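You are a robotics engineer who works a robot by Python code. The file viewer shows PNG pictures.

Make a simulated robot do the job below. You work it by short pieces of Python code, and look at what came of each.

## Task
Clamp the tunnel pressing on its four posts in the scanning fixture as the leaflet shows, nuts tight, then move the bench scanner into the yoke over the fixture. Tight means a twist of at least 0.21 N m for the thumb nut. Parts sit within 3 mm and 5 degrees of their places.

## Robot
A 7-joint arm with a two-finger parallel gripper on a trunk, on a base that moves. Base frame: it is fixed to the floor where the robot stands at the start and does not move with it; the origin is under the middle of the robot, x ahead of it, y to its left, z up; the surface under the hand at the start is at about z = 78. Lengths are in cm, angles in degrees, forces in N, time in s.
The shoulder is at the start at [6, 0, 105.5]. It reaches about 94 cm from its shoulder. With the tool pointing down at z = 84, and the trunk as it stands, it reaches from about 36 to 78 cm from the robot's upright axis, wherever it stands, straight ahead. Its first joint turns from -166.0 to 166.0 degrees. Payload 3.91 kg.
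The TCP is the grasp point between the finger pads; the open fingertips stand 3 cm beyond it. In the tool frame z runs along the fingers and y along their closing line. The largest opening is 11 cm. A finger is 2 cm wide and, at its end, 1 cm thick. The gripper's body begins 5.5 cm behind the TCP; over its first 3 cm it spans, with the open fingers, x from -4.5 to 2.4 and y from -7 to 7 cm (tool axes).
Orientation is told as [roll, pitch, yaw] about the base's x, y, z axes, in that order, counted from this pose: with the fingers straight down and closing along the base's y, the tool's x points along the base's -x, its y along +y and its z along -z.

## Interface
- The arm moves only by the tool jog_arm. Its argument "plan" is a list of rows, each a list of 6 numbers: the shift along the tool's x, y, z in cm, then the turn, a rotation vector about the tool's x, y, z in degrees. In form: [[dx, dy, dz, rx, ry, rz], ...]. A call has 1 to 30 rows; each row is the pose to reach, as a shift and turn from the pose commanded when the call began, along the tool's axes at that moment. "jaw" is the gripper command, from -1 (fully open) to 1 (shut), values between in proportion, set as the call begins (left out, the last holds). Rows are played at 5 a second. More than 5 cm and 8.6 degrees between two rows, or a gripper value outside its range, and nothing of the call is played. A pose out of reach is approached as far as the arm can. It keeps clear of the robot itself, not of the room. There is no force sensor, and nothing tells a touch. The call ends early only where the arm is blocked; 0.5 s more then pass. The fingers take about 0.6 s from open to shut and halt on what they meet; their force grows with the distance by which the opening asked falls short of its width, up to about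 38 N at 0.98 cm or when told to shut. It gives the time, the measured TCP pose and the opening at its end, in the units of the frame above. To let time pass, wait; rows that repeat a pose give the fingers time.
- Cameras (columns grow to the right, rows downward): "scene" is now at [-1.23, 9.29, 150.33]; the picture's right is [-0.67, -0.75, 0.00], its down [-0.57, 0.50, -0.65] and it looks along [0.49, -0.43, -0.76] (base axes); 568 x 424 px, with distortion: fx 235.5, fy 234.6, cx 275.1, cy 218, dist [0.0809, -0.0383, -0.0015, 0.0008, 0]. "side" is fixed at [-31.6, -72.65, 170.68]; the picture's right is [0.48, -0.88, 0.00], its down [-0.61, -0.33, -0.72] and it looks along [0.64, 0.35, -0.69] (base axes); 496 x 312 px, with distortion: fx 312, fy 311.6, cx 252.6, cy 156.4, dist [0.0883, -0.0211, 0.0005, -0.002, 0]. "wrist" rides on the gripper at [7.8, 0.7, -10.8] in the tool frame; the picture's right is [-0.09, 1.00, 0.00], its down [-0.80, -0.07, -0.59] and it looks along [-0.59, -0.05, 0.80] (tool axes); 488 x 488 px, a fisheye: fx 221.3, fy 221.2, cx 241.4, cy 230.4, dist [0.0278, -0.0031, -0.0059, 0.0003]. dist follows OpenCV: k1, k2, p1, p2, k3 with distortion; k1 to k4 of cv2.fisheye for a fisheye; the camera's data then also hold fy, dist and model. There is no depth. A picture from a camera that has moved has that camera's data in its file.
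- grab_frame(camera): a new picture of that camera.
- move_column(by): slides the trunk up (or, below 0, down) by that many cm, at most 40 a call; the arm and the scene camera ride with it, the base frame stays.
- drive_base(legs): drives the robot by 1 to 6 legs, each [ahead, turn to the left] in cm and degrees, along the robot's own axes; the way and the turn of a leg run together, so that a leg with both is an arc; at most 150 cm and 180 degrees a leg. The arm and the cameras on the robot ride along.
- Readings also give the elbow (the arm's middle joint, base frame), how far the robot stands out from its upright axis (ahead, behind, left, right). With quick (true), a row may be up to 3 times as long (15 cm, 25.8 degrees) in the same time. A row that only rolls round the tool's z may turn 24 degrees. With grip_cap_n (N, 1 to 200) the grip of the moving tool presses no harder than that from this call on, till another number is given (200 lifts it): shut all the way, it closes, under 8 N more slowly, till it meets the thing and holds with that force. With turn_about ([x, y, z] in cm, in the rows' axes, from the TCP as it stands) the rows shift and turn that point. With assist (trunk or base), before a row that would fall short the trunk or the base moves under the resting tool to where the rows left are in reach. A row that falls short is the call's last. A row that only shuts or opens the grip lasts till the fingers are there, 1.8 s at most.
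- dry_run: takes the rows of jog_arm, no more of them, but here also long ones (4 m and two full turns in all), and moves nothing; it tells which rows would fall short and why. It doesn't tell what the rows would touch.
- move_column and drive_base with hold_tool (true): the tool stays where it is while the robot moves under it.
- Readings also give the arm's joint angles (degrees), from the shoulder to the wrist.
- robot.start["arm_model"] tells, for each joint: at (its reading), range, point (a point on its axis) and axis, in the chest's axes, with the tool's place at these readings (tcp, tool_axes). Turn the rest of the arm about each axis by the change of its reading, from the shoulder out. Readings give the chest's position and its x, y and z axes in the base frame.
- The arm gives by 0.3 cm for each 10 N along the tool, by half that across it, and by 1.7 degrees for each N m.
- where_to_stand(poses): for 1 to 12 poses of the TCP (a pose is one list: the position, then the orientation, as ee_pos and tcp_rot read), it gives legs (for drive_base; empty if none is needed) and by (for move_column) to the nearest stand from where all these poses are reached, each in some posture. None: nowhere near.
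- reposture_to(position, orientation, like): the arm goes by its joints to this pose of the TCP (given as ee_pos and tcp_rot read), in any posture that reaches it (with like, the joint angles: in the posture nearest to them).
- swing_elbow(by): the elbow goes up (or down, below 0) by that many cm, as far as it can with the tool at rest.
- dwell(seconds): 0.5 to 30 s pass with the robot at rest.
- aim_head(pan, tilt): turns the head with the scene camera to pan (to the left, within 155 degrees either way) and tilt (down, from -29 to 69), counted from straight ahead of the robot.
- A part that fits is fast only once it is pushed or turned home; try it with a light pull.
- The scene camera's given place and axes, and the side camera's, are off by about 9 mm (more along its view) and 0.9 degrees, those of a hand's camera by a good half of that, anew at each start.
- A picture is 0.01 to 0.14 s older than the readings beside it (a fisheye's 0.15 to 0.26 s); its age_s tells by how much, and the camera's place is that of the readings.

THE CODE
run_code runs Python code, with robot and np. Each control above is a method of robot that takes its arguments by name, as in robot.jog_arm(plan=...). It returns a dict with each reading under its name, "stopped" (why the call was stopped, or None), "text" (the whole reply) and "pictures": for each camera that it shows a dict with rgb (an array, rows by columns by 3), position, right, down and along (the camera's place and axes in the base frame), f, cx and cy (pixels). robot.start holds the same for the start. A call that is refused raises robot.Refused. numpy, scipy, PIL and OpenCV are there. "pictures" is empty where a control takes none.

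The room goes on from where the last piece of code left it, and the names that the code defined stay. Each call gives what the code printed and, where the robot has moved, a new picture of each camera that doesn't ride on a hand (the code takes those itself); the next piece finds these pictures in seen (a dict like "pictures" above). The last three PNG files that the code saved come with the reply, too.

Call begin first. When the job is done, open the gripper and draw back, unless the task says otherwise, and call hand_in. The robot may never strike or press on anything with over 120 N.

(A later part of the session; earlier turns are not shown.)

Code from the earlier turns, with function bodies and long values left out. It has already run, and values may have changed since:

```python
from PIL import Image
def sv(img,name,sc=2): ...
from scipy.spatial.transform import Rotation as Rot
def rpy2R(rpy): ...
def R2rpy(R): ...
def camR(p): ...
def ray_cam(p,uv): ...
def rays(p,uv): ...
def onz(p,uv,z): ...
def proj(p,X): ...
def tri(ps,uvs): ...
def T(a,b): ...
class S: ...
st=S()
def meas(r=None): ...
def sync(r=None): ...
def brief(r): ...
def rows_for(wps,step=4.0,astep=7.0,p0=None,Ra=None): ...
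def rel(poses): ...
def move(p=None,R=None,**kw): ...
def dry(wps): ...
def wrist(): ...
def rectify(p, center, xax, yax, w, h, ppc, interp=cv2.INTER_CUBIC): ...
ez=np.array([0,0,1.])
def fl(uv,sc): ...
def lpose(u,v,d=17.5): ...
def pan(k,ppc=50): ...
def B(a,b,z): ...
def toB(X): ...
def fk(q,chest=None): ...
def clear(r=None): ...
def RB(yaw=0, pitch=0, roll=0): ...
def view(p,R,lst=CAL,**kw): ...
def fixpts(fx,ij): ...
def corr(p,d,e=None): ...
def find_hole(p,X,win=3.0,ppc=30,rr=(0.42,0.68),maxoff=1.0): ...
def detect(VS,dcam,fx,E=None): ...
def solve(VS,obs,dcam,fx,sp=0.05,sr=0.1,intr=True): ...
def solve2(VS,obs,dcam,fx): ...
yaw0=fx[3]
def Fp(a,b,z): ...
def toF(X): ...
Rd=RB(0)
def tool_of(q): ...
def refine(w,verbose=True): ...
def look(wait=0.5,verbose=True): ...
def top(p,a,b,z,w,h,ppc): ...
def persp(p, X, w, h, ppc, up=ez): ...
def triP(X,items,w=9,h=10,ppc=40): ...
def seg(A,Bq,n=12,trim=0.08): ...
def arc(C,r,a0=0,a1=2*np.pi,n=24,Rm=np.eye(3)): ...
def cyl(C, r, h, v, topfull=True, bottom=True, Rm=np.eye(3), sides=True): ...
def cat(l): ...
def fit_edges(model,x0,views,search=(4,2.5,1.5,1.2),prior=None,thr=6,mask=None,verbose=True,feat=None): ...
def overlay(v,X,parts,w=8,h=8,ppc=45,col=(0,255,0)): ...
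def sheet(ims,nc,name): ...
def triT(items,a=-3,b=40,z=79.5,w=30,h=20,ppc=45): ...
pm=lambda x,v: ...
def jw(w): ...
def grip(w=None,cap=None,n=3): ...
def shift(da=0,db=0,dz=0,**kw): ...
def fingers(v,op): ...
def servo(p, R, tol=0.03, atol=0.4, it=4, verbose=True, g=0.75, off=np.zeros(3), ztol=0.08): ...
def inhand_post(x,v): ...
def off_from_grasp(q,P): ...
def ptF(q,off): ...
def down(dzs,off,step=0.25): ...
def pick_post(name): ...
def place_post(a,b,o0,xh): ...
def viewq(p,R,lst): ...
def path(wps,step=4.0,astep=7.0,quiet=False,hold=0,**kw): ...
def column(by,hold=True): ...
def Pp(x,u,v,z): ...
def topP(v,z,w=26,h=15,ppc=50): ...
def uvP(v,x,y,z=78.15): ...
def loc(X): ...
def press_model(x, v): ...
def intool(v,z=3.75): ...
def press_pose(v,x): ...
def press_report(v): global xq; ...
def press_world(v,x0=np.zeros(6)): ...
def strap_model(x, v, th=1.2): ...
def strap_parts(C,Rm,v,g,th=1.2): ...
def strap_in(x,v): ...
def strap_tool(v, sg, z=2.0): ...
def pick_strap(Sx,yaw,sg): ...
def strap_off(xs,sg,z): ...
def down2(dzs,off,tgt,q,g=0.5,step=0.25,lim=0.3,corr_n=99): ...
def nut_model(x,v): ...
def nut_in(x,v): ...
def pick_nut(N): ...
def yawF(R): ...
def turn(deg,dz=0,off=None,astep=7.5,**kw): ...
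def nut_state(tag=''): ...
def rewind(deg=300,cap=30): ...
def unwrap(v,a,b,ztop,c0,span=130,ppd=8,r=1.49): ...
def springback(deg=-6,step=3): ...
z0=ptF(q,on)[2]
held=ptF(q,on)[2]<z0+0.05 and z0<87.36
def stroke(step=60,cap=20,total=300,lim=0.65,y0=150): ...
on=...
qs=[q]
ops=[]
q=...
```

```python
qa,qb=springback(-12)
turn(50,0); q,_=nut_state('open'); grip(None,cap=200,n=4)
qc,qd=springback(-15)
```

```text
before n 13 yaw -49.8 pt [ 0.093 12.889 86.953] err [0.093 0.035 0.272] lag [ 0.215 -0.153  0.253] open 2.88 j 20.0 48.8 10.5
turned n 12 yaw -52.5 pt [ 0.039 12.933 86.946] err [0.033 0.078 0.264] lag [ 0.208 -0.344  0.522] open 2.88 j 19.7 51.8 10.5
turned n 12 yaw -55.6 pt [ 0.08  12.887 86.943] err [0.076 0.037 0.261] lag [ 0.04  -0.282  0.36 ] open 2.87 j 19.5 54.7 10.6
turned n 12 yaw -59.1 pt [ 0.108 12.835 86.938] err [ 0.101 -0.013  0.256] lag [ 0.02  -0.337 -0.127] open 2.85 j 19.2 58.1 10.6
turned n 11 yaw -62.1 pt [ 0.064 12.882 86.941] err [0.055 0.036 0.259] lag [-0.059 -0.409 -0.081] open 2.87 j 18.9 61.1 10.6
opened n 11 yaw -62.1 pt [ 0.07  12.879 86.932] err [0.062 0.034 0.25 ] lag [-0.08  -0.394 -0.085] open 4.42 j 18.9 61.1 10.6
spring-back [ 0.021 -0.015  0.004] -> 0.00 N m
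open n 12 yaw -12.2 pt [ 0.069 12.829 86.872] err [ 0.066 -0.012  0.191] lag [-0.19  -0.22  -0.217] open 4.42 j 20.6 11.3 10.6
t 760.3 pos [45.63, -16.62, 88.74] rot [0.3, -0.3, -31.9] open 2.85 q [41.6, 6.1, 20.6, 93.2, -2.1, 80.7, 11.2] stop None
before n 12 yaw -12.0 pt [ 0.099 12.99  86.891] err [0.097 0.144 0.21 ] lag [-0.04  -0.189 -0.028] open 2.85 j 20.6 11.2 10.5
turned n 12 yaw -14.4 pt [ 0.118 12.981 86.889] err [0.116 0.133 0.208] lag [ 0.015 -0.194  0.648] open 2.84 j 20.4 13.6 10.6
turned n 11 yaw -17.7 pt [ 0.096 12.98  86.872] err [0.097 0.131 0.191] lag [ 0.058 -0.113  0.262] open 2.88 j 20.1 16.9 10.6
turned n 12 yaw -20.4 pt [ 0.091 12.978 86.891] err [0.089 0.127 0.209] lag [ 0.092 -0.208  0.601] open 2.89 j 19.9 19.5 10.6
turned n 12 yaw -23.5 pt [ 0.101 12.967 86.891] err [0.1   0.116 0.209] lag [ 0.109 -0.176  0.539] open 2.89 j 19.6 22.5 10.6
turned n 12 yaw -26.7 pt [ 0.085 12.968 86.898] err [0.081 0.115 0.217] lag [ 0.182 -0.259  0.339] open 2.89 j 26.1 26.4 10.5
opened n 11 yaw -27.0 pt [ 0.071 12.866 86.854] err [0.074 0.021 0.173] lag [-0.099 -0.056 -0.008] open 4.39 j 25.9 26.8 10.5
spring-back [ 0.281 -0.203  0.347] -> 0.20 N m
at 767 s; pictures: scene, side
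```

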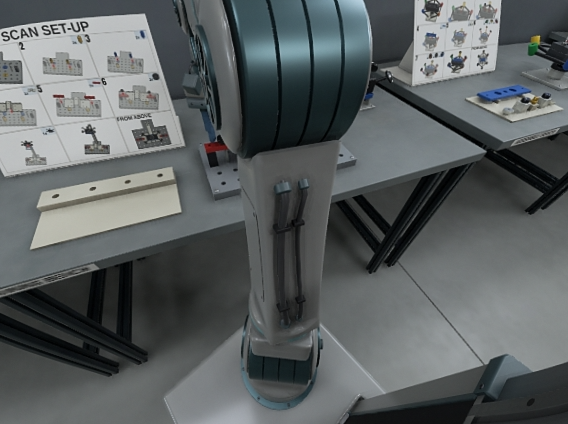

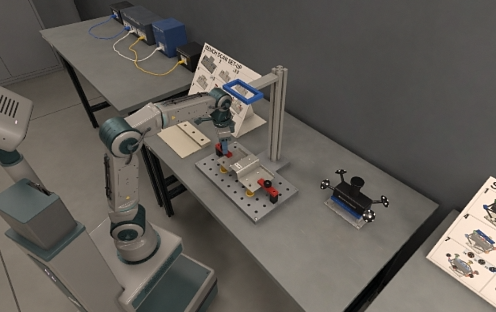

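```python
shift(-0.06,0.1,0,quiet=True)
def peak_test(back):
    turn(back,0); q,l0=nut_state('open'); grip(None,cap=200,n=4); nut_state('grip')
    for i in range(14):
        turn(-2,0); q1,lag=nut_state('turned')
        if lag>0.55: break
    r=robot.jog_arm(plan=[[0]*6]*2,jaw=jw(4.4)); st.last=r
    q2,_=nut_state('opened')
    d=toB(np.degrees(Rot.from_matrix(q1['tR']@q2['tR'].T).as_rotvec())); print('spring-back',d,'-> %.2f N m'%(d[2]/1.7))
    return q1
qa=peak_test(20); qb=peak_test(25)
```

```text
open n 12 yaw -7.1 pt [ 0.083 12.981 86.922] err [0.145 0.035 0.241] lag [-0.065 -0.058 -0.123] open 4.39 j 26.6 7.0 10.5
t 770.3 pos [45.5, -16.58, 88.84] rot [0.2, -0.3, -27.2] open 2.83 q [46.9, 6.4, 26.6, 93.1, -2.7, 80.9, 7.0] stop None
grip n 12 yaw -7.2 pt [ 0.089 13.007 86.916] err [0.151 0.06  0.235] lag [-0.031 -0.057 -0.165] open 2.83 j 26.6 7.0 10.5
turned n 12 yaw -8.7 pt [ 0.041 13.005 86.954] err [0.099 0.055 0.273] lag [ 0.084 -0.196  0.318] open 2.83 j 26.4 8.5 10.5
turned n 12 yaw -10.6 pt [ 0.048 13.    86.928] err [0.108 0.051 0.247] lag [ 0.058 -0.128  0.439] open 2.83 j 26.2 10.3 10.5
turned n 12 yaw -12.6 pt [ 0.021 13.009 86.944] err [0.081 0.058 0.262] lag [ 0.116 -0.14   0.402] open 2.79 j 26.0 12.3 10.5
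turned n 11 yaw -14.7 pt [ 0.054 12.995 86.916] err [0.119 0.045 0.235] lag [ 0.104 -0.002  0.353] open 2.79 j 25.9 14.5 10.5
turned n 11 yaw -16.1 pt [ 0.046 13.002 86.905] err [0.11  0.051 0.223] lag [ 0.101 -0.036  0.861] open 2.8 j 25.7 16.3 10.5
opened n 12 yaw -17.0 pt [ 0.047 12.966 86.923] err [0.109 0.019 0.242] lag [-0.015 -0.044  0.002] open 4.43 j 25.7 16.8 10.5
spring-back [0.116 0.008 0.86 ] -> 0.51 N m
open n 11 yaw 8.0 pt [ 0.05  13.001 86.915] err [0.113 0.053 0.233] lag [ 0.041 -0.024  0.038] open 4.43 j 26.6 -8.1 10.5
t 779.9 pos [45.58, -16.69, 88.71] rot [0.2, -0.1, -11.8] open 2.9 q [47.0, 6.5, 26.6, 93.0, -2.6, 81.1, -8.3] stop None
grip n 10 yaw 8.1 pt [ 0.036 13.016 86.9  ] err [0.103 0.065 0.218] lag [0.107 0.071 0.083] open 2.9 j 26.6 -8.3 10.5
turned n 10 yaw 6.5 pt [ 0.067 13.017 86.901] err [0.127 0.067 0.219] lag [ 0.058 -0.157  0.527] open 2.9 j 26.4 -6.7 10.5
turned n 10 yaw 4.4 pt [ 0.066 13.011 86.905] err [0.125 0.061 0.223] lag [ 0.094 -0.176  0.384] open 2.91 j 26.2 -4.6 10.5
turned n 10 yaw 2.1 pt [ 0.065 13.009 86.899] err [0.123 0.058 0.218] lag [ 0.109 -0.192  0.144] open 2.91 j 26.0 -2.4 10.5
turned n 11 yaw 0.4 pt [ 0.028 13.009 86.906] err [0.084 0.058 0.224] lag [ 0.117 -0.273  0.428] open 2.91 j 25.8 -0.8 10.6
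turned n 11 yaw -1.9 pt [ 0.078 13.016 86.88 ] err [0.145 0.078 0.2  ] lag [-0.277  0.086  0.146] open 2.9 j 25.7 1.9 10.6
turned n 11 yaw -3.9 pt [ 0.047 13.009 86.885] err [0.111 0.066 0.204] lag [-0.155 -0.027  0.13 ] open 2.9 j 25.5 3.7 10.6
turned n 12 yaw -5.8 pt [ 0.08  13.007 86.888] err [0.146 0.062 0.207] lag [-0.091  0.029  0.223] open 2.88 j 25.3 5.6 10.5
turned n 12 yaw -8.0 pt [ 0.087 13.005 86.88 ] err [0.159 0.056 0.199] lag [ 0.042  0.218 -0.019] open 2.86 j 25.1 7.7 10.5
turned n 12 yaw -10.1 pt [ 0.058 13.002 86.9  ] err [0.111 0.057 0.218] lag [-0.062 -0.345 -0.058] open 2.82 j 24.9 9.7 10.6
turned n 12 yaw -11.9 pt [ 0.11  12.988 86.9  ] err [0.164 0.039 0.218] lag [ 0.041 -0.318  0.113] open 2.82 j 24.7 11.4 10.5
turned n 12 yaw -13.8 pt [ 0.086 12.988 86.907] err [0.141 0.047 0.226] lag [-0.203 -0.271  0.201] open 2.82 j 24.5 13.5 10.6
turned n 11 yaw -15.4 pt [ 0.082 12.991 86.882] err [0.141 0.048 0.2  ] lag [-0.163 -0.195  0.611] open 2.82 j 24.4 15.1 10.6
opened n 12 yaw -16.0 pt [ 0.066 12.893 86.899] err [ 0.121 -0.05   0.218] lag [-0.139 -0.288  0.018] open 4.41 j 24.3 15.5 10.6
spring-back [-0.026  0.094  0.593] -> 0.35 N m
at 793 s; pictures: scene, side
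```

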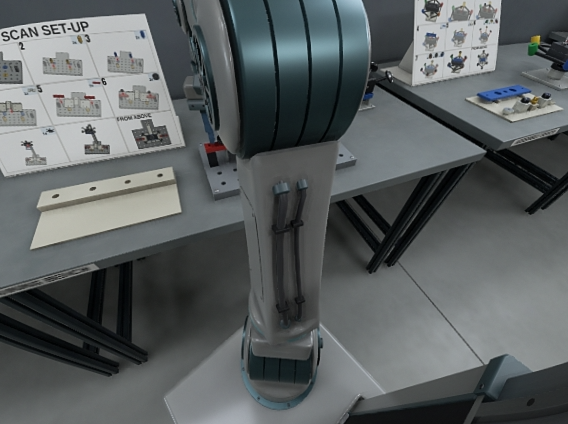

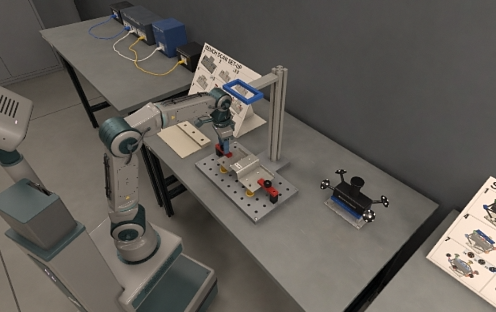

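```python
shift(dz=2.7,step=1.3); move(Fp(0,13,91.3),Rd); qa=look()
NL=fit_edges(nut_model,[0,13,86.87,1.505,0.93,0.416],[qa],search=(2,1.2),prior=[0.01,0.01,0.5,.01,.01,.01])
move(Fp(-1,0,91.0)+ez*0.3,Rd,jaw=-1,step=2.5); print(clear()); qb=look(); xw=press_world(qb)
Image.fromarray(top(qb,0,0,85,44,22,33)).save('a.png')
path([(Fp(-8,2,91.3),Rd),(Fp(-8,28,93),Rd)])
r=column(40,hold=False); sync()
ims=[]
for pan in(150,-150):
    st.last=robot.aim_head(pan=pan,tilt=50); ims.append(robot.grab_frame(camera='scene')['pictures']['scene']['rgb'])
sheet(ims,2,'b.png')
st.last=robot.aim_head(pan=-35,tilt=50); print(st.last['text'])
```

```text
t 794.2 pos [45.56, -16.68, 91.6] rot [0.0, -0.5, -35.9] open 4.41 q [44.5, 6.1, 24.1, 88.8, -2.5, 85.1, 15.5] stop None
t 795.3 pos [45.71, -16.51, 91.55] rot [-0.1, 0.0, -20.0] open 4.41 q [44.8, 6.7, 24.8, 88.1, -2.9, 85.9, 0.1] stop None
holes 12 rms 0.06 tool [ 0.188 13.022 91.58 ] err vs cmd [0.188 0.022 0.28 ] [-0.096  0.058 -0.247]
fit [ 0.002 13.011 86.864  1.499  0.93   0.344] n 78 mad 0.09
t 797.4 pos [40.29, -28.52, 91.51] rot [0.0, 0.0, -20.1] open 11.0 q [54.0, 8.9, 16.6, 85.0, -2.5, 86.5, -17.2] stop None
[21.1  5.2  5.4]
holes 12 rms 0.03 tool [-0.843  0.001 91.608] err vs cmd [0.157 0.001 0.308] [-0.034 -0.004 -0.285]
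fit [ 0.019 -0.018 -0.005 -0.066  0.746 -0.148] n 96 mad 0.15
t 800.2 pos [43.38, 0.32, 93.25] rot [-0.2, 0.0, -20.1] open 11.0 q [41.7, -3.0, 40.1, 95.0, 1.8, 87.3, 18.5] stop None
t 805.6 pos [43.37, 0.34, 133.22] rot [-0.1, 0.0, -20.1] open 11.0 q [45.0, -3.2, 43.2, 95.1, 2.1, 87.3, 18.2] stop None
[8.56, 1.29, 151.74] [-0.04, -0.04, 113.47] [47.3 41.2 26.6]
clock: 815.7
ee_pos: [43.39, 0.35, 133.34]
tcp_rot: [-0.1, 0.0, -20.1]
opening: 11.0
joint angles: [45.0, -3.2, 43.2, 94.9, 2.1, 87.5, 18.2]
elbow: [8.56, 1.29, 151.74]
trunk travel left (down, up): [-58.0, 3.0]
robot x, y, heading: [-0.12, 0.12, 0.0]
stands out: [48.2, 25.0, 25.8, 25.8]
chest position: [-0.04, -0.03, 113.46]
chest axes: [[1.0, 0.0, 0.0], [0.0, 1.0, -0.0001], [0.0, 0.0001, 1.0]]
head pan, tilt: [-35.1, 50.0]
at 816 s; pictures: scene, side, a.png, b.png
```

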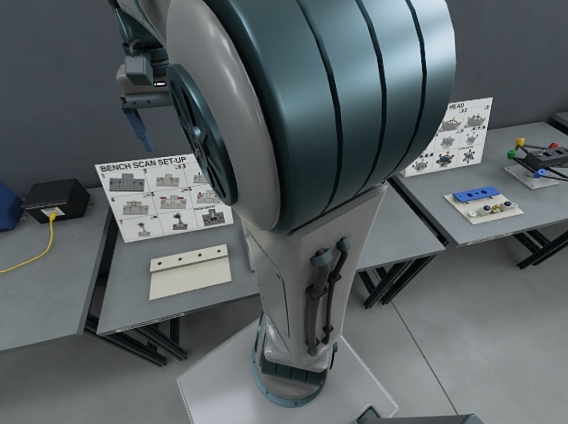

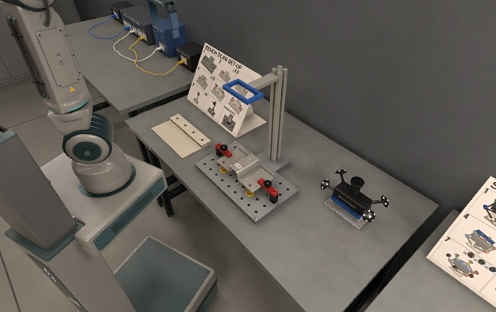

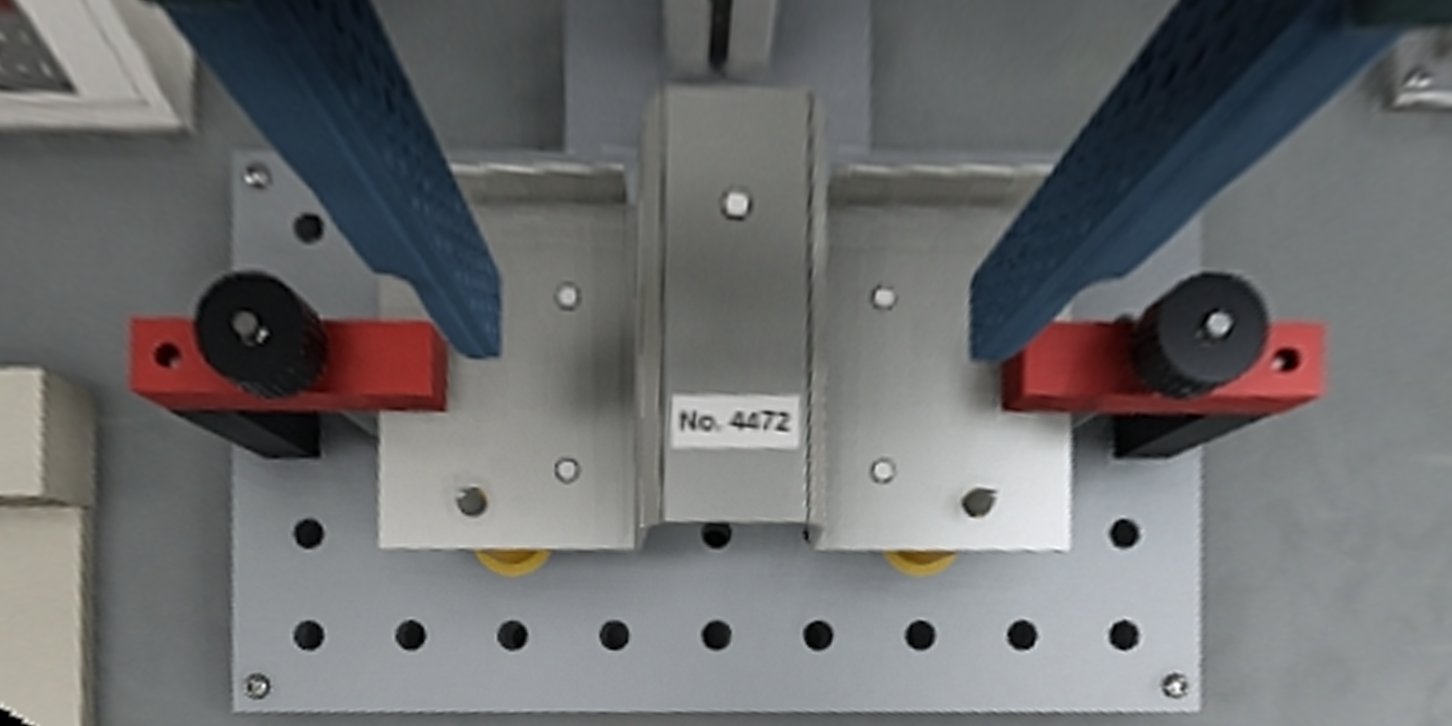

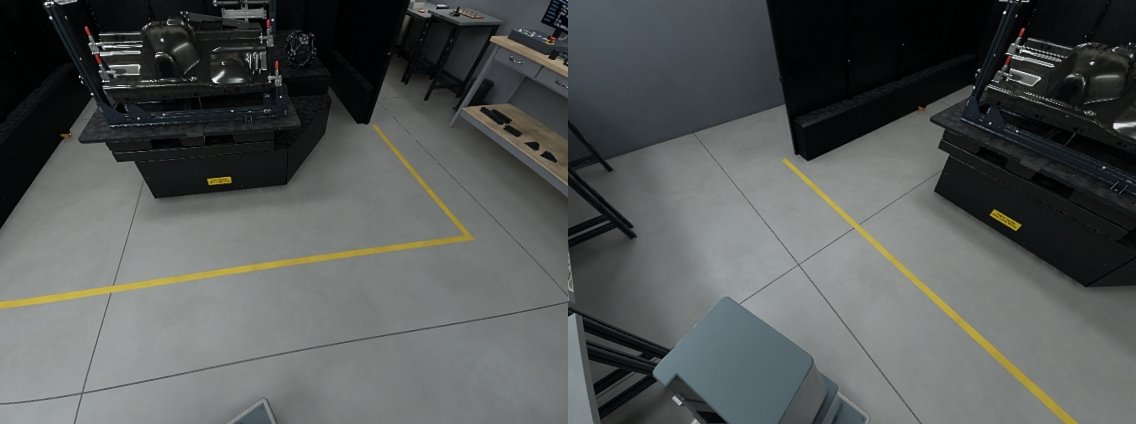

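```python
r=robot.drive_base(legs=[[-30,0],[0,-62.6],[26.4,0],[0,42.7]]); print(r['text']); sync(r)
print(toB([*r['robot x, y, heading'][:2],0]))
```

```text
clock: 824.1
ee_pos: [22.83, -38.09, 133.27]
tcp_rot: [-0.1, 0.1, -39.6]
opening: 11.0
joint angles: [44.9, -3.1, 43.0, 95.0, 2.1, 87.4, 17.7]
elbow: [-9.83, -25.28, 151.44]
trunk travel left (down, up): [-58.0, 3.0]
robot x, y, heading: [-17.83, -23.56, -19.8]
stands out: [48.2, 25.3, 25.8, 25.8]
chest position: [-18.06, -23.57, 113.56]
chest axes: [[0.9405, -0.3399, 0.0], [0.3399, 0.9405, 0.0], [0.0, 0.0, 1.0]]
head pan, tilt: [-35.1, 50.0]
[ -8.754 -28.22    0.   ]
at 824 s; pictures: scene, side
```

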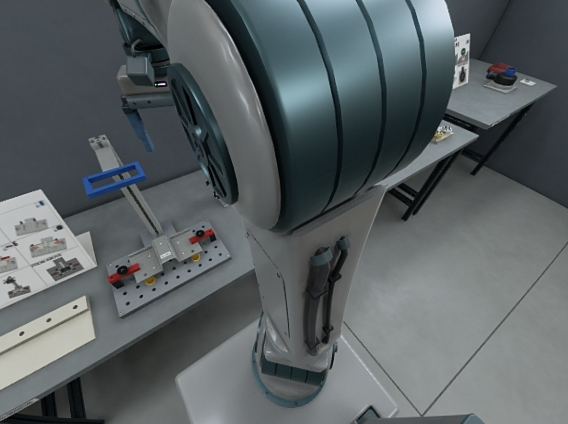

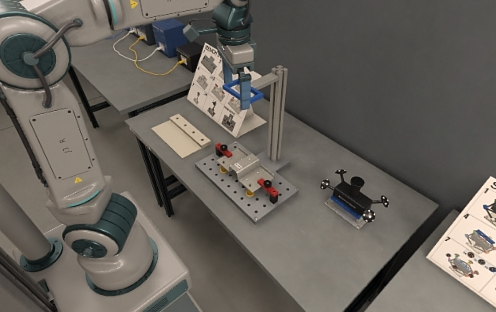

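```python
r=robot.drive_base(legs=[[8,0]]); sync(r); brief(r); print(toB([*r['robot x, y, heading'][:2],0]))
st.last=robot.aim_head(pan=0,tilt=50)
YV=[]
viewq(Fp(0,0,130),Rd,YV)
viewq(Fp(4,0,128),Rd,YV)
viewq(Fp(0,-4,127),RB(40),YV)
viewq(Fp(0,4,127),RB(-40),YV)
viewq(Fp(-4,0,126),Rd,YV)
sv(YV[1]['rgb'][::-1,::-1],'w.png',2.5)
sheet([top(v,0,0,119.2,17,12,40) for v in YV[:4]],2,'a.png')
```

```text
t 825.4 pos [30.42, -40.78, 133.11] rot [-0.1, 0.1, -39.5] open 11.0 q [44.9, -3.1, 43.0, 95.0, 2.1, 87.4, 17.7] stop None
[ -1.157 -28.205   0.   ]
holes 14 rms 0.05 tool [ -0.057   0.125 130.294] err vs cmd [-0.057  0.125  0.294] [-0.162  0.049 -0.087]
[22.6, 15.7, 53.5, 84.8, -12.8, 85.9, 31.0] [37.8 31.2 10.7]
holes 21 rms 0.07 tool [  3.895   0.209 128.302] err vs cmd [-0.105  0.209  0.302] [-0.185  0.068 -0.076]
[19.1, 23.1, 52.9, 80.0, -18.5, 85.9, 33.1] [34.2 29.   8.6]
holes 17 rms 0.07 tool [ -0.2    -3.873 127.4  ] err vs cmd [-0.2    0.127  0.4  ] [ 0.226 -0.274 -0.127]
[37.4, 16.5, 64.7, 92.1, -15.0, 80.7, -11.1] [37.7 28.2  7.7]
holes 21 rms 0.07 tool [ -0.113   4.096 127.286] err vs cmd [-0.113  0.096  0.286] [ 0.062 -0.005  0.078]
[13.3, 17.7, 48.2, 86.4, -13.3, 81.9, 75.6] [35.7 28.2  7.7]
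holes 17 rms 0.09 tool [ -4.099   0.199 126.334] err vs cmd [-0.099  0.199  0.334] [ 0.104 -0.138 -0.177]
[27.0, 7.9, 53.5, 98.3, -6.5, 76.7, 28.0] [39.5 27.3  6.8]
at 838 s; pictures: scene, side, w.png, a.png
```

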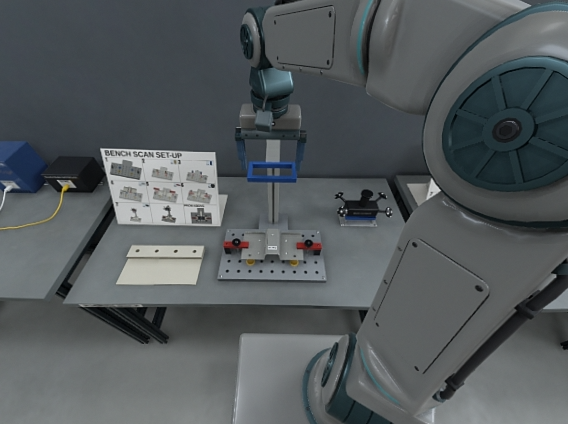

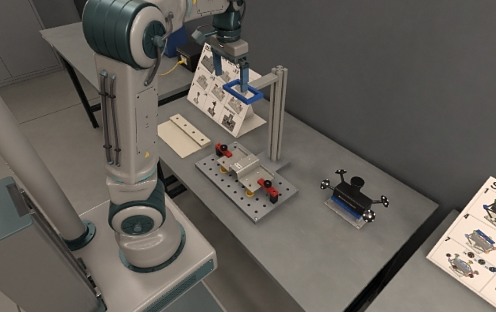

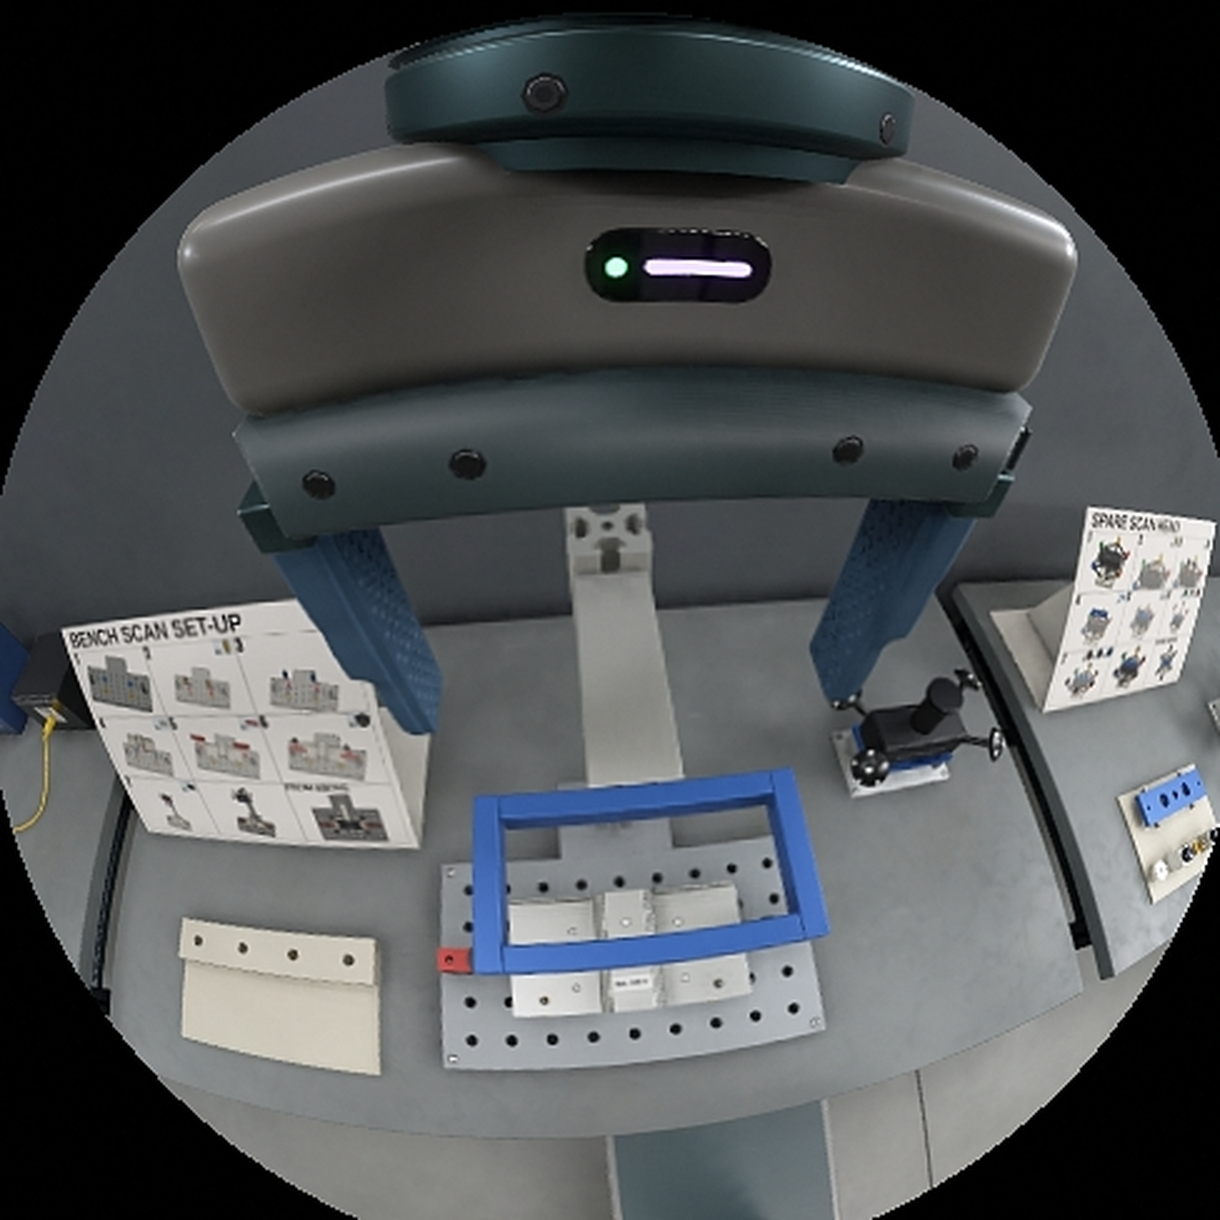

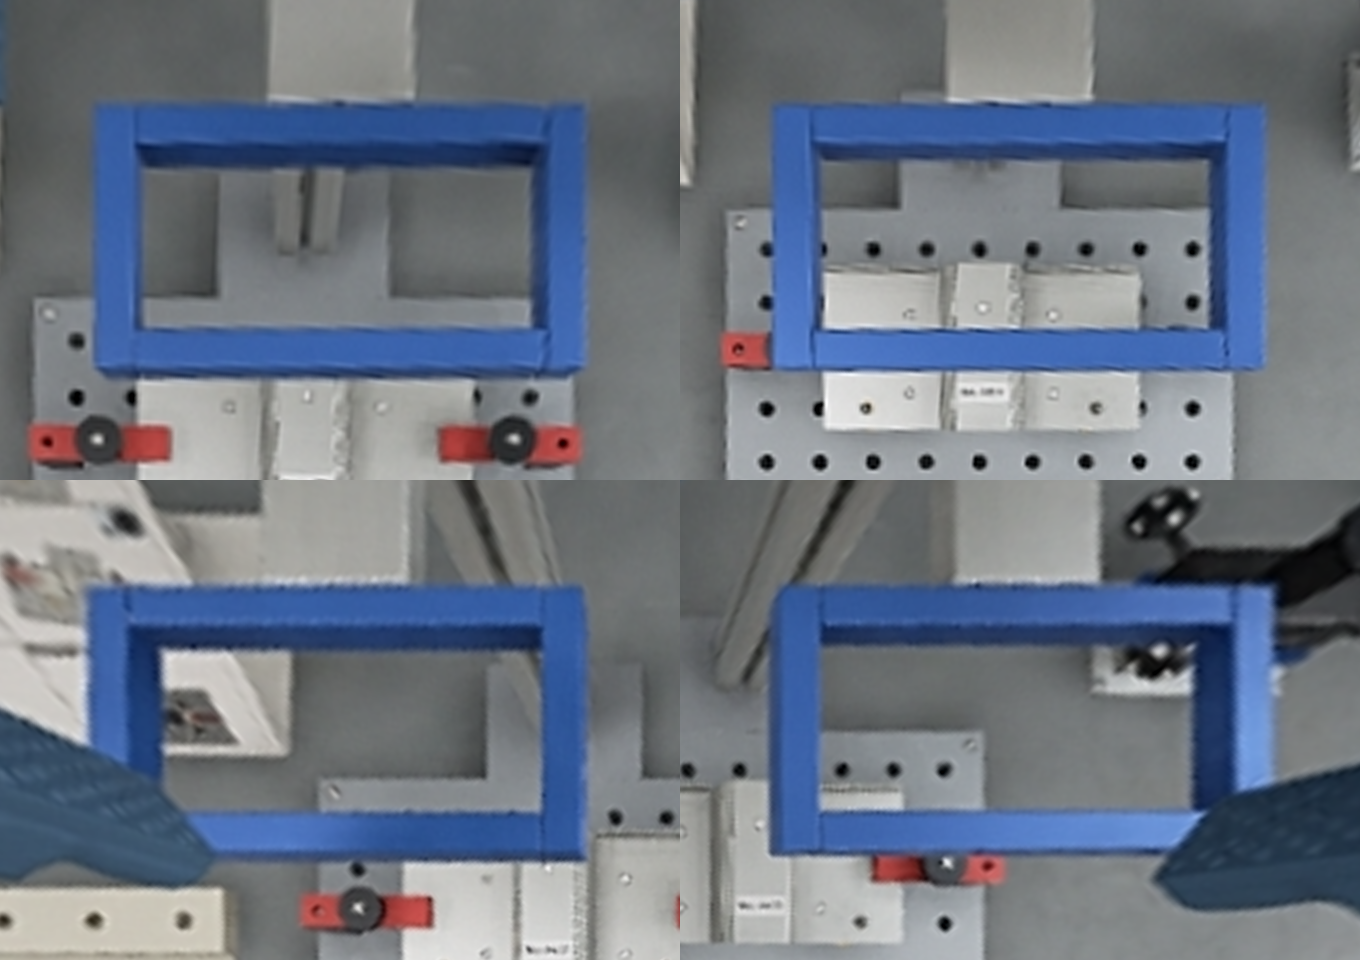

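```python
def yoke_model(x,v):
    C=Fp(x[0],x[1],x[2]); Rm=Rot.from_euler('z',yaw0+x[3],degrees=True).as_matrix(); oa,ob,ia,ib,h=x[4:9]
    P=lambda u,w,z=0: C+Rm@np.array([u,w,z]); c=Rm.T@(v['position']-C); out=[]
    for sg in(1,-1):
        z=-h if c[0]*sg>oa else 0; out.append(seg(P(sg*oa,-ob,z),P(sg*oa,ob,z),20))
        z=-h if c[1]*sg>ob else 0; out.append(seg(P(-oa,sg*ob,z),P(oa,sg*ob,z),12))
        z=-h if c[0]*sg<ia else 0; out.append(seg(P(sg*ia,-ib,z),P(sg*ia,ib,z),16,0.15))
        z=-h if c[1]*sg<ib else 0; out.append(seg(P(-ia,sg*ib,z),P(ia,sg*ib,z),10,0.25))
    return out
YK=fit_edges(yoke_model,[0,0,119.4,0,3.25,6.05,2.25,5.05,1.5],YV,search=(3,2,1.2),prior=[1,1,1,2,.5,.5,.5,.5,.5],feat=lambda im: im[...,2]-im[...,0])
sheet([overlay(v,Fp(0,0,119),yoke_model(YK,v),16,11,42) for v in YV[:4]],2,'a.png')
path([(Fp(-2,0,130),Rd),(Fp(2,-30,128),Rd),(Fp(10,-36,108),Rd)]); print(clear())
SV=[]
viewq(Fp(17,-36,104),Rd,SV)
sv(SV[0]['rgb'][::-1,::-1],'w.png',2.5)
```

```text
fit [  0.017   0.04  119.544   0.043   3.195   6.039   2.312   5.122   1.376] n 579 mad 0.18
t 841.4 pos [38.2, -65.88, 108.22] rot [0.2, -0.2, -20.1] open 11.0 q [44.4, 39.4, 35.9, 84.5, -24.2, 63.9, -3.8] stop None
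[35.3 31.3 30. ]
holes 7 rms 0.04 tool [ 16.928 -35.928 104.284] err vs cmd [-0.072  0.072  0.284] [ 0.064 -0.098 -0.223]
[36.3, 51.1, 32.5, 68.5, -26.7, 67.4, -3.3] [31.7 30.6 32.2]
at 843 s; pictures: scene, side, a.png, w.png
```

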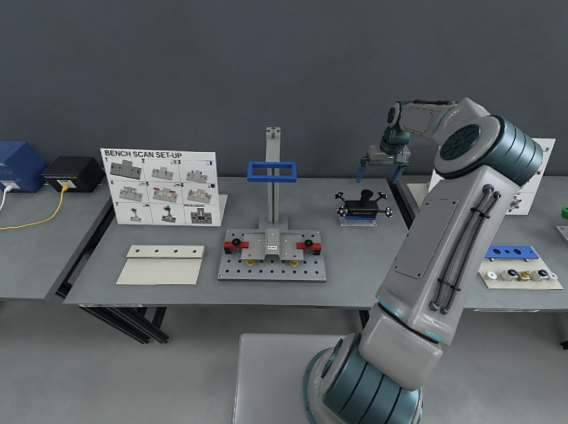

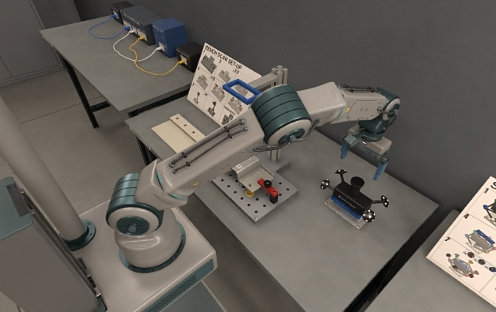

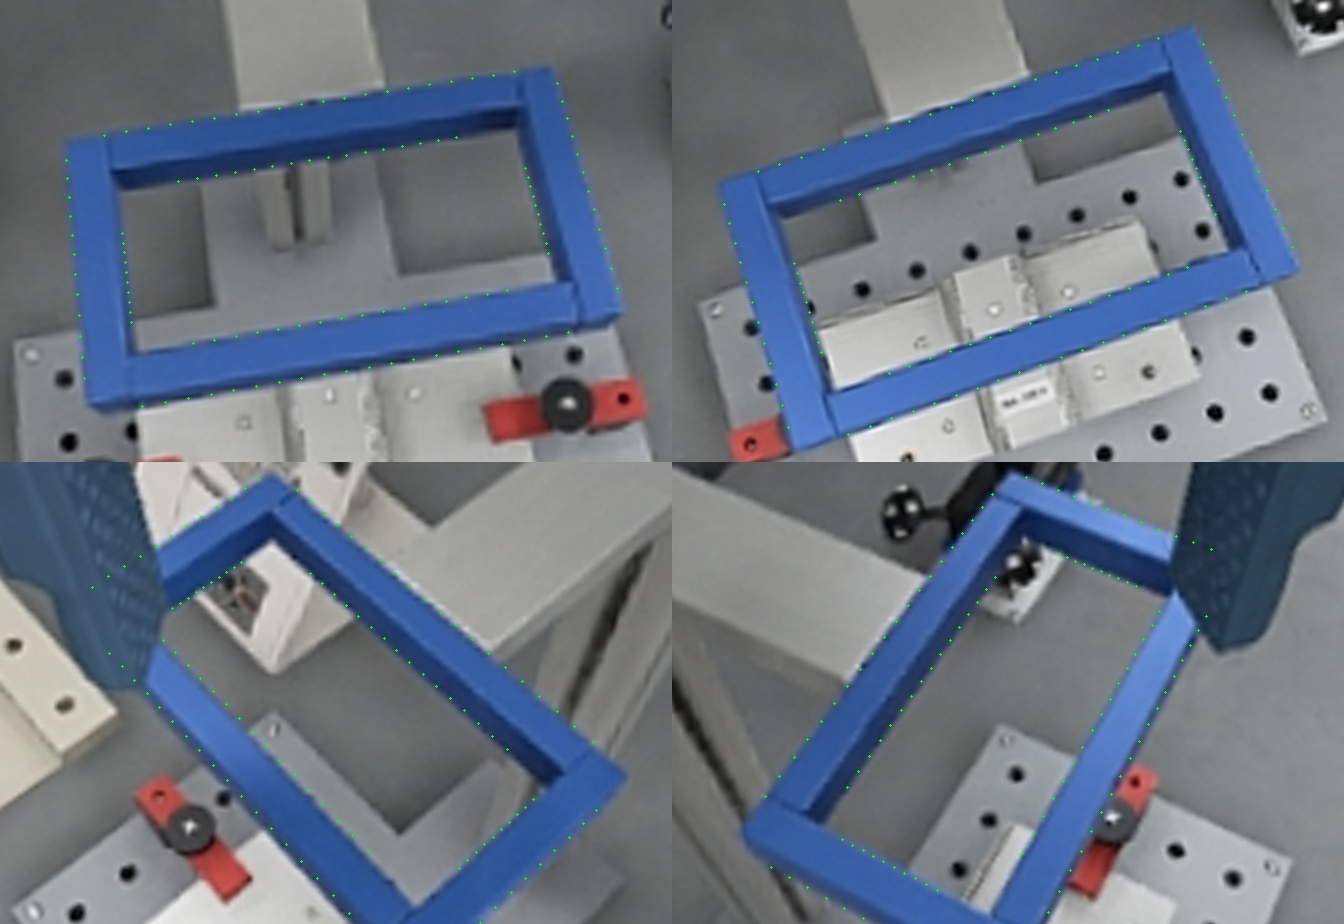

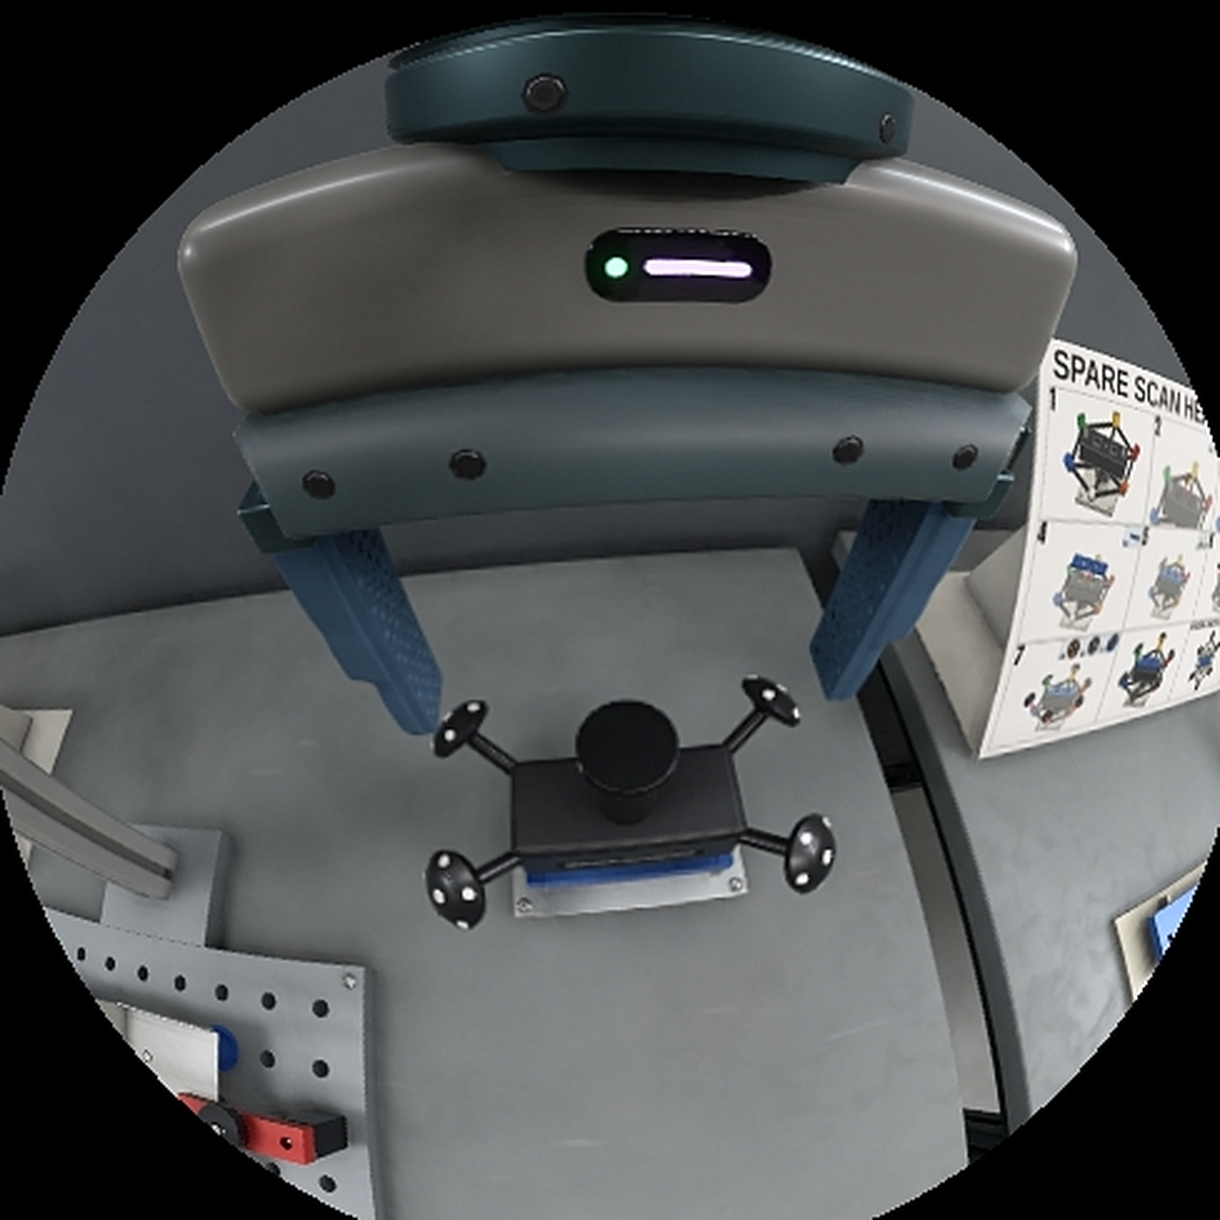

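```python
viewq(Fp(21,-36,101),Rd,SV)
viewq(Fp(19,-36,101),RB(70),SV)
viewq(Fp(19,-36,101),RB(-70),SV)
viewq(Fp(11,-36,101),RB(0,-20),SV)
viewq(Fp(10,-36,96),RB(0,-45),SV)
ims=[np.clip(255*(persp(v,Fp(19.5,-36,87),24,20,20)[0]/255.)**0.6,0,255).astype(np.uint8) for v in SV]
sheet(ims,3,'a.png')
Image.fromarray(np.clip(255*(persp(SV[-1],Fp(19.5,-36,87),26,22,50)[0]/255.)**0.6,0,255).astype(np.uint8)).save('b.png')
```

```text
holes 4 rms 0.01 tool [ 20.838 -35.948 101.26 ] err vs cmd [-0.162  0.052  0.26 ] [ 0.186 -0.224 -0.231]
[32.1, 59.6, 32.2, 56.4, -28.9, 70.7, -3.8] [28.9 29.5 33.4]
holes 5 rms 0.03 tool [ 19.026 -35.885 101.155] err vs cmd [0.026 0.115 0.155] [ 0.272  0.033 -0.078]
[39.1, 59.8, 44.2, 62.9, -39.4, 71.1, -68.0] [31.8 30.8 33.1]
holes 0 rms -1.00 tool [ 18.805 -35.903 101.037] err vs cmd [-0.195  0.097  0.037] [0.052 0.095 0.041]
[27.3, 53.8, 17.7, 63.2, -15.7, 65.1, 60.1] [28.  28.5 33.1]
holes 4 rms 0.06 tool [ 10.849 -35.882 101.194] err vs cmd [-0.151  0.118  0.194] [ 0.055  0.05  -0.109]
[51.0, 39.8, 37.6, 101.6, -31.6, 29.4, 1.6] [35.9 29.5 29.5]
holes 0 rms -1.00 tool [  9.933 -35.905  96.238] err vs cmd [-0.067  0.095  0.238] [-0.051 -0.155  0.061]
[44.7, 39.9, 20.2, 118.2, -34.2, -18.4, 3.1] [34.  29.8 30.4]
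at 857 s; pictures: scene, side, a.png, b.png
```

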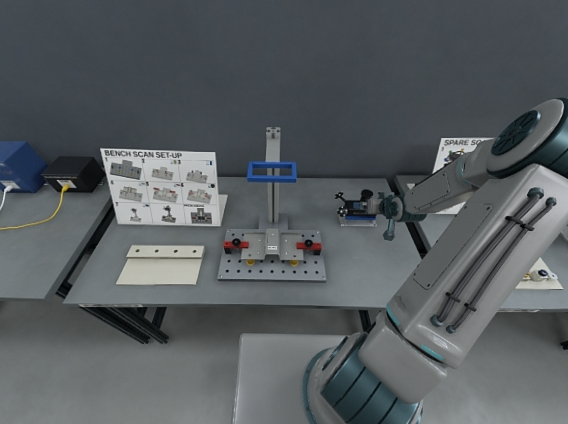

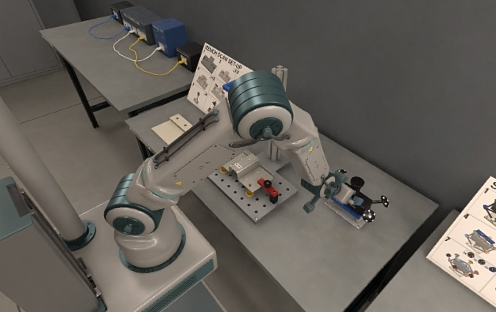

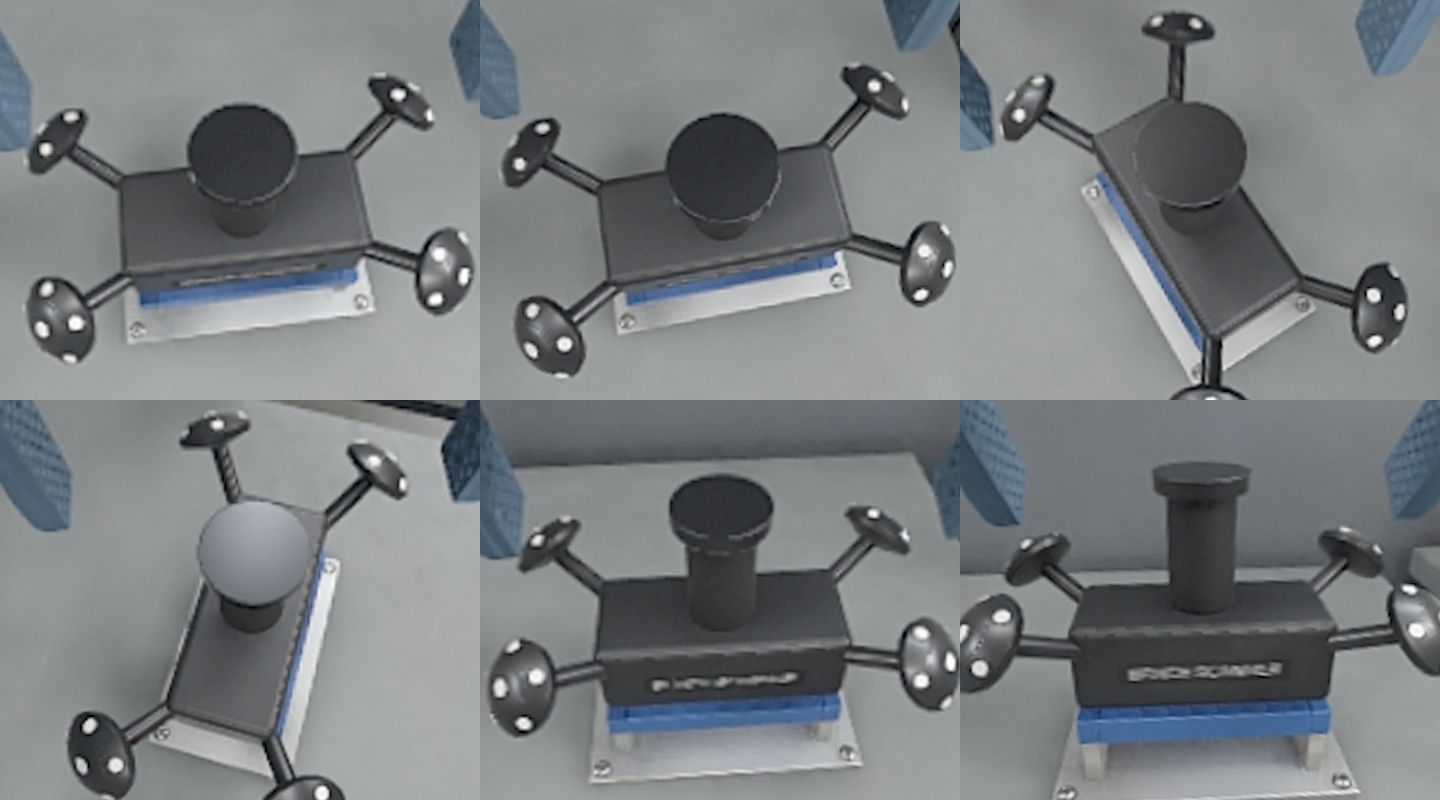

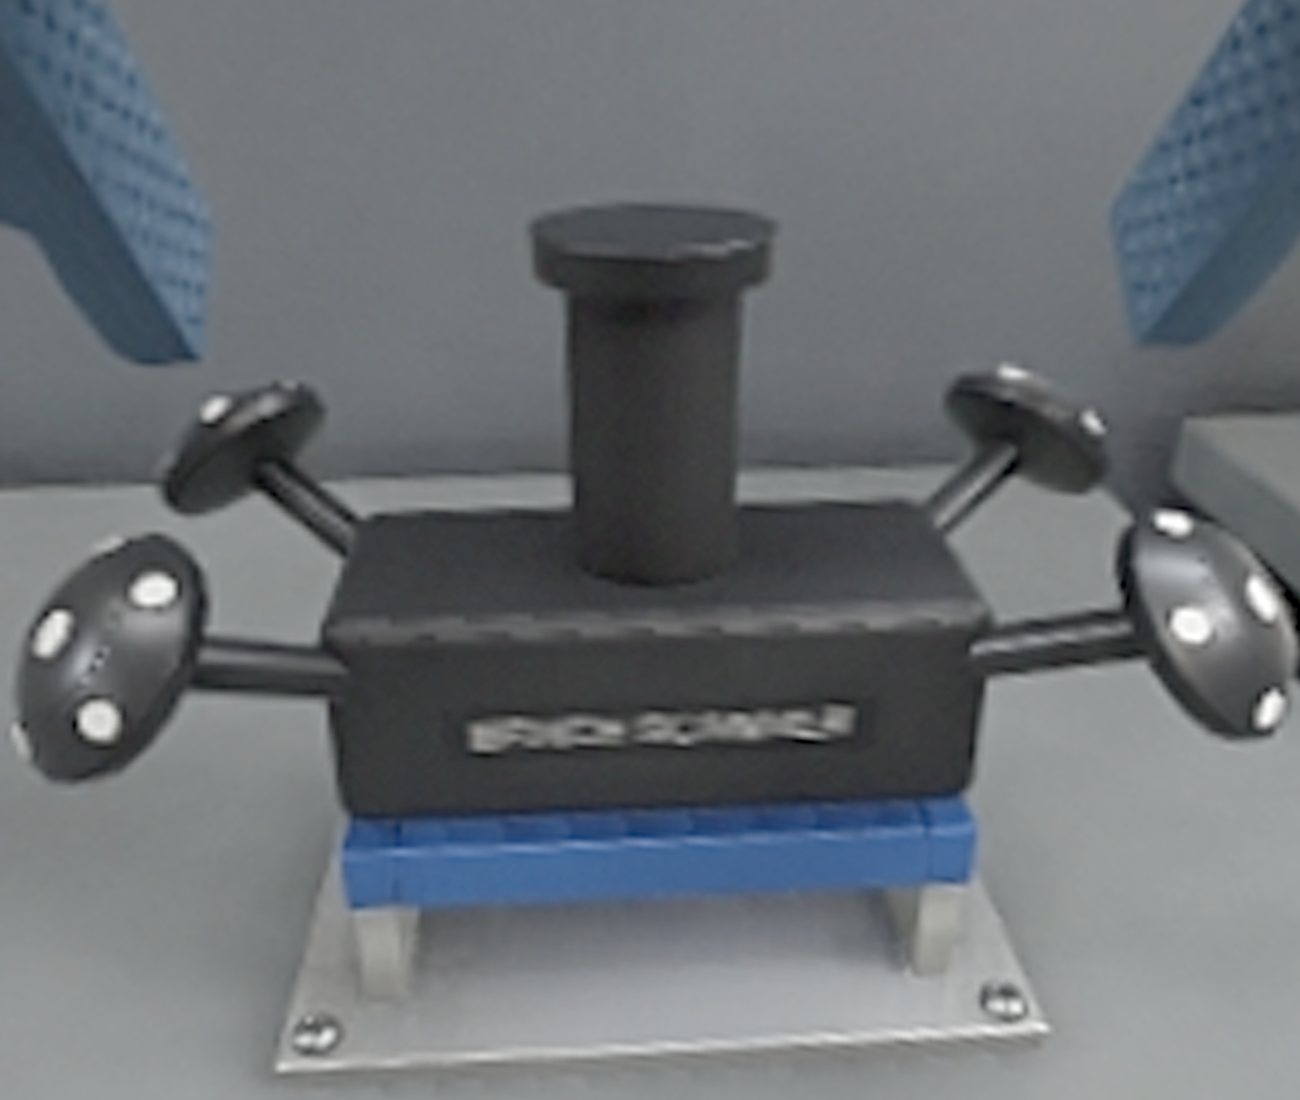

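```python
XS=Fp(19.5,-36,87)
def tp_(items): return triP(XS,items,24,20,20)
print('knob',tp_([(SV[0],(243,151)),(SV[1],(723-480,165)),(SV[2],(1190-960,153)),(SV[3],(253,552-400)),(SV[4],(721-480,506-400)),(SV[5],(1202-960,472-400))]))
print('body FL',tp_([(SV[0],(126,270)),(SV[1],(608-480,279)),(SV[4],(598-480,649-400)),(SV[5],(1073-960,630-400))]))
print('body FR',tp_([(SV[0],(369,243)),(SV[1],(851-480,236)),(SV[2],(1213-960,336)),(SV[4],(845-480,639-400)),(SV[5],(1333-960,622-400))]))
print('body BR',tp_([(SV[0],(351,154)),(SV[1],(828-480,145)),(SV[2],(1303-960,279)),(SV[4],(831-480,570-400)),(SV[5],(1310-960,582-400))]))
print('frame FL',tp_([(SV[0],(140,299)),(SV[4],(607-480,716-400)),(SV[5],(1077-960,717-400))]))
print('frame FR',tp_([(SV[0],(359,273)),(SV[4],(839-480,705-400)),(SV[5],(1330-960,708-400))]))
gam=lambda im: 255*(im/255.)**0.6
km=lambda x,v:[arc(Fp(x[0],x[1],x[2]),x[3],n=32)]
```

```text
knob (array([ 19.019, -36.017,  93.323]), array([0.82, 0.44, 0.26, 1.59, 0.78, 0.94]))
body FL (array([ 16.63 , -30.137,  87.094]), array([0.34, 1.15, 0.56, 0.82]))
body FR (array([ 16.493, -41.852,  87.116]), array([0.54, 0.69, 0.73, 1.58, 0.35]))
body BR (array([ 21.411, -42.019,  86.953]), array([0.5 , 0.38, 1.55, 0.56, 0.6 ]))
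frame FL (array([ 16.081, -30.034,  82.635]), array([0.66, 0.95, 0.62]))
frame FR (array([ 15.988, -42.053,  82.631]), array([1.1 , 1.73, 0.91]))
at 857 s; pictures: none, as the robot has not moved
```

```python
def box_sil(C,Rm,ha,hb,h,v,zt=0):
    # silhouette edges of a box whose top centre is C
    P=lambda u,w,z: C+Rm@np.array([u,w,z]); c=Rm.T@(v['position']-C); out=[]
    for sg in(1,-1):
        z=-h if c[0]*sg>ha else 0; out.append(seg(P(sg*ha,-hb,z),P(sg*ha,hb,z),24,0.1))
        z=-h if c[1]*sg>hb else 0; out.append(seg(P(-ha,sg*hb,z),P(ha,sg*hb,z),12,0.2))
    return out
def scan_model(x,v):
    Rm=Rot.from_euler('z',yaw0+x[3],degrees=True).as_matrix(); C=Fp(x[0],x[1],x[2])
    return cyl(C,x[4],0.8,v,Rm=Rm,sides=False,topfull=False)+box_sil(C-ez*x[5],Rm,x[6],x[7],x[8],v)
SC=fit_edges(scan_model,[19,-36,93.3,-0.3,2.2,6.2,2.6,6.0,4.3],SV,search=(3,2,1.2),prior=[1,1,1,2,.3,.5,.3,.3,.5],feat=gam,thr=10)
def ov(v,X,parts,w,h,ppc):
    v2=dict(v); v2['rgb']=gam(v['rgb']).astype(np.uint8); return overlay(v2,X,parts,w,h,ppc)
sheet([ov(v,XS+ez*1.5,scan_model(SC,v),16,16,30) for v in SV],3,'a.png')
```

```text
fit [ 19.032 -36.011  93.511   0.112   2.089   6.562   2.612   6.052   4.016] n 538 mad 0.33
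at 857 s; pictures: a.png
```

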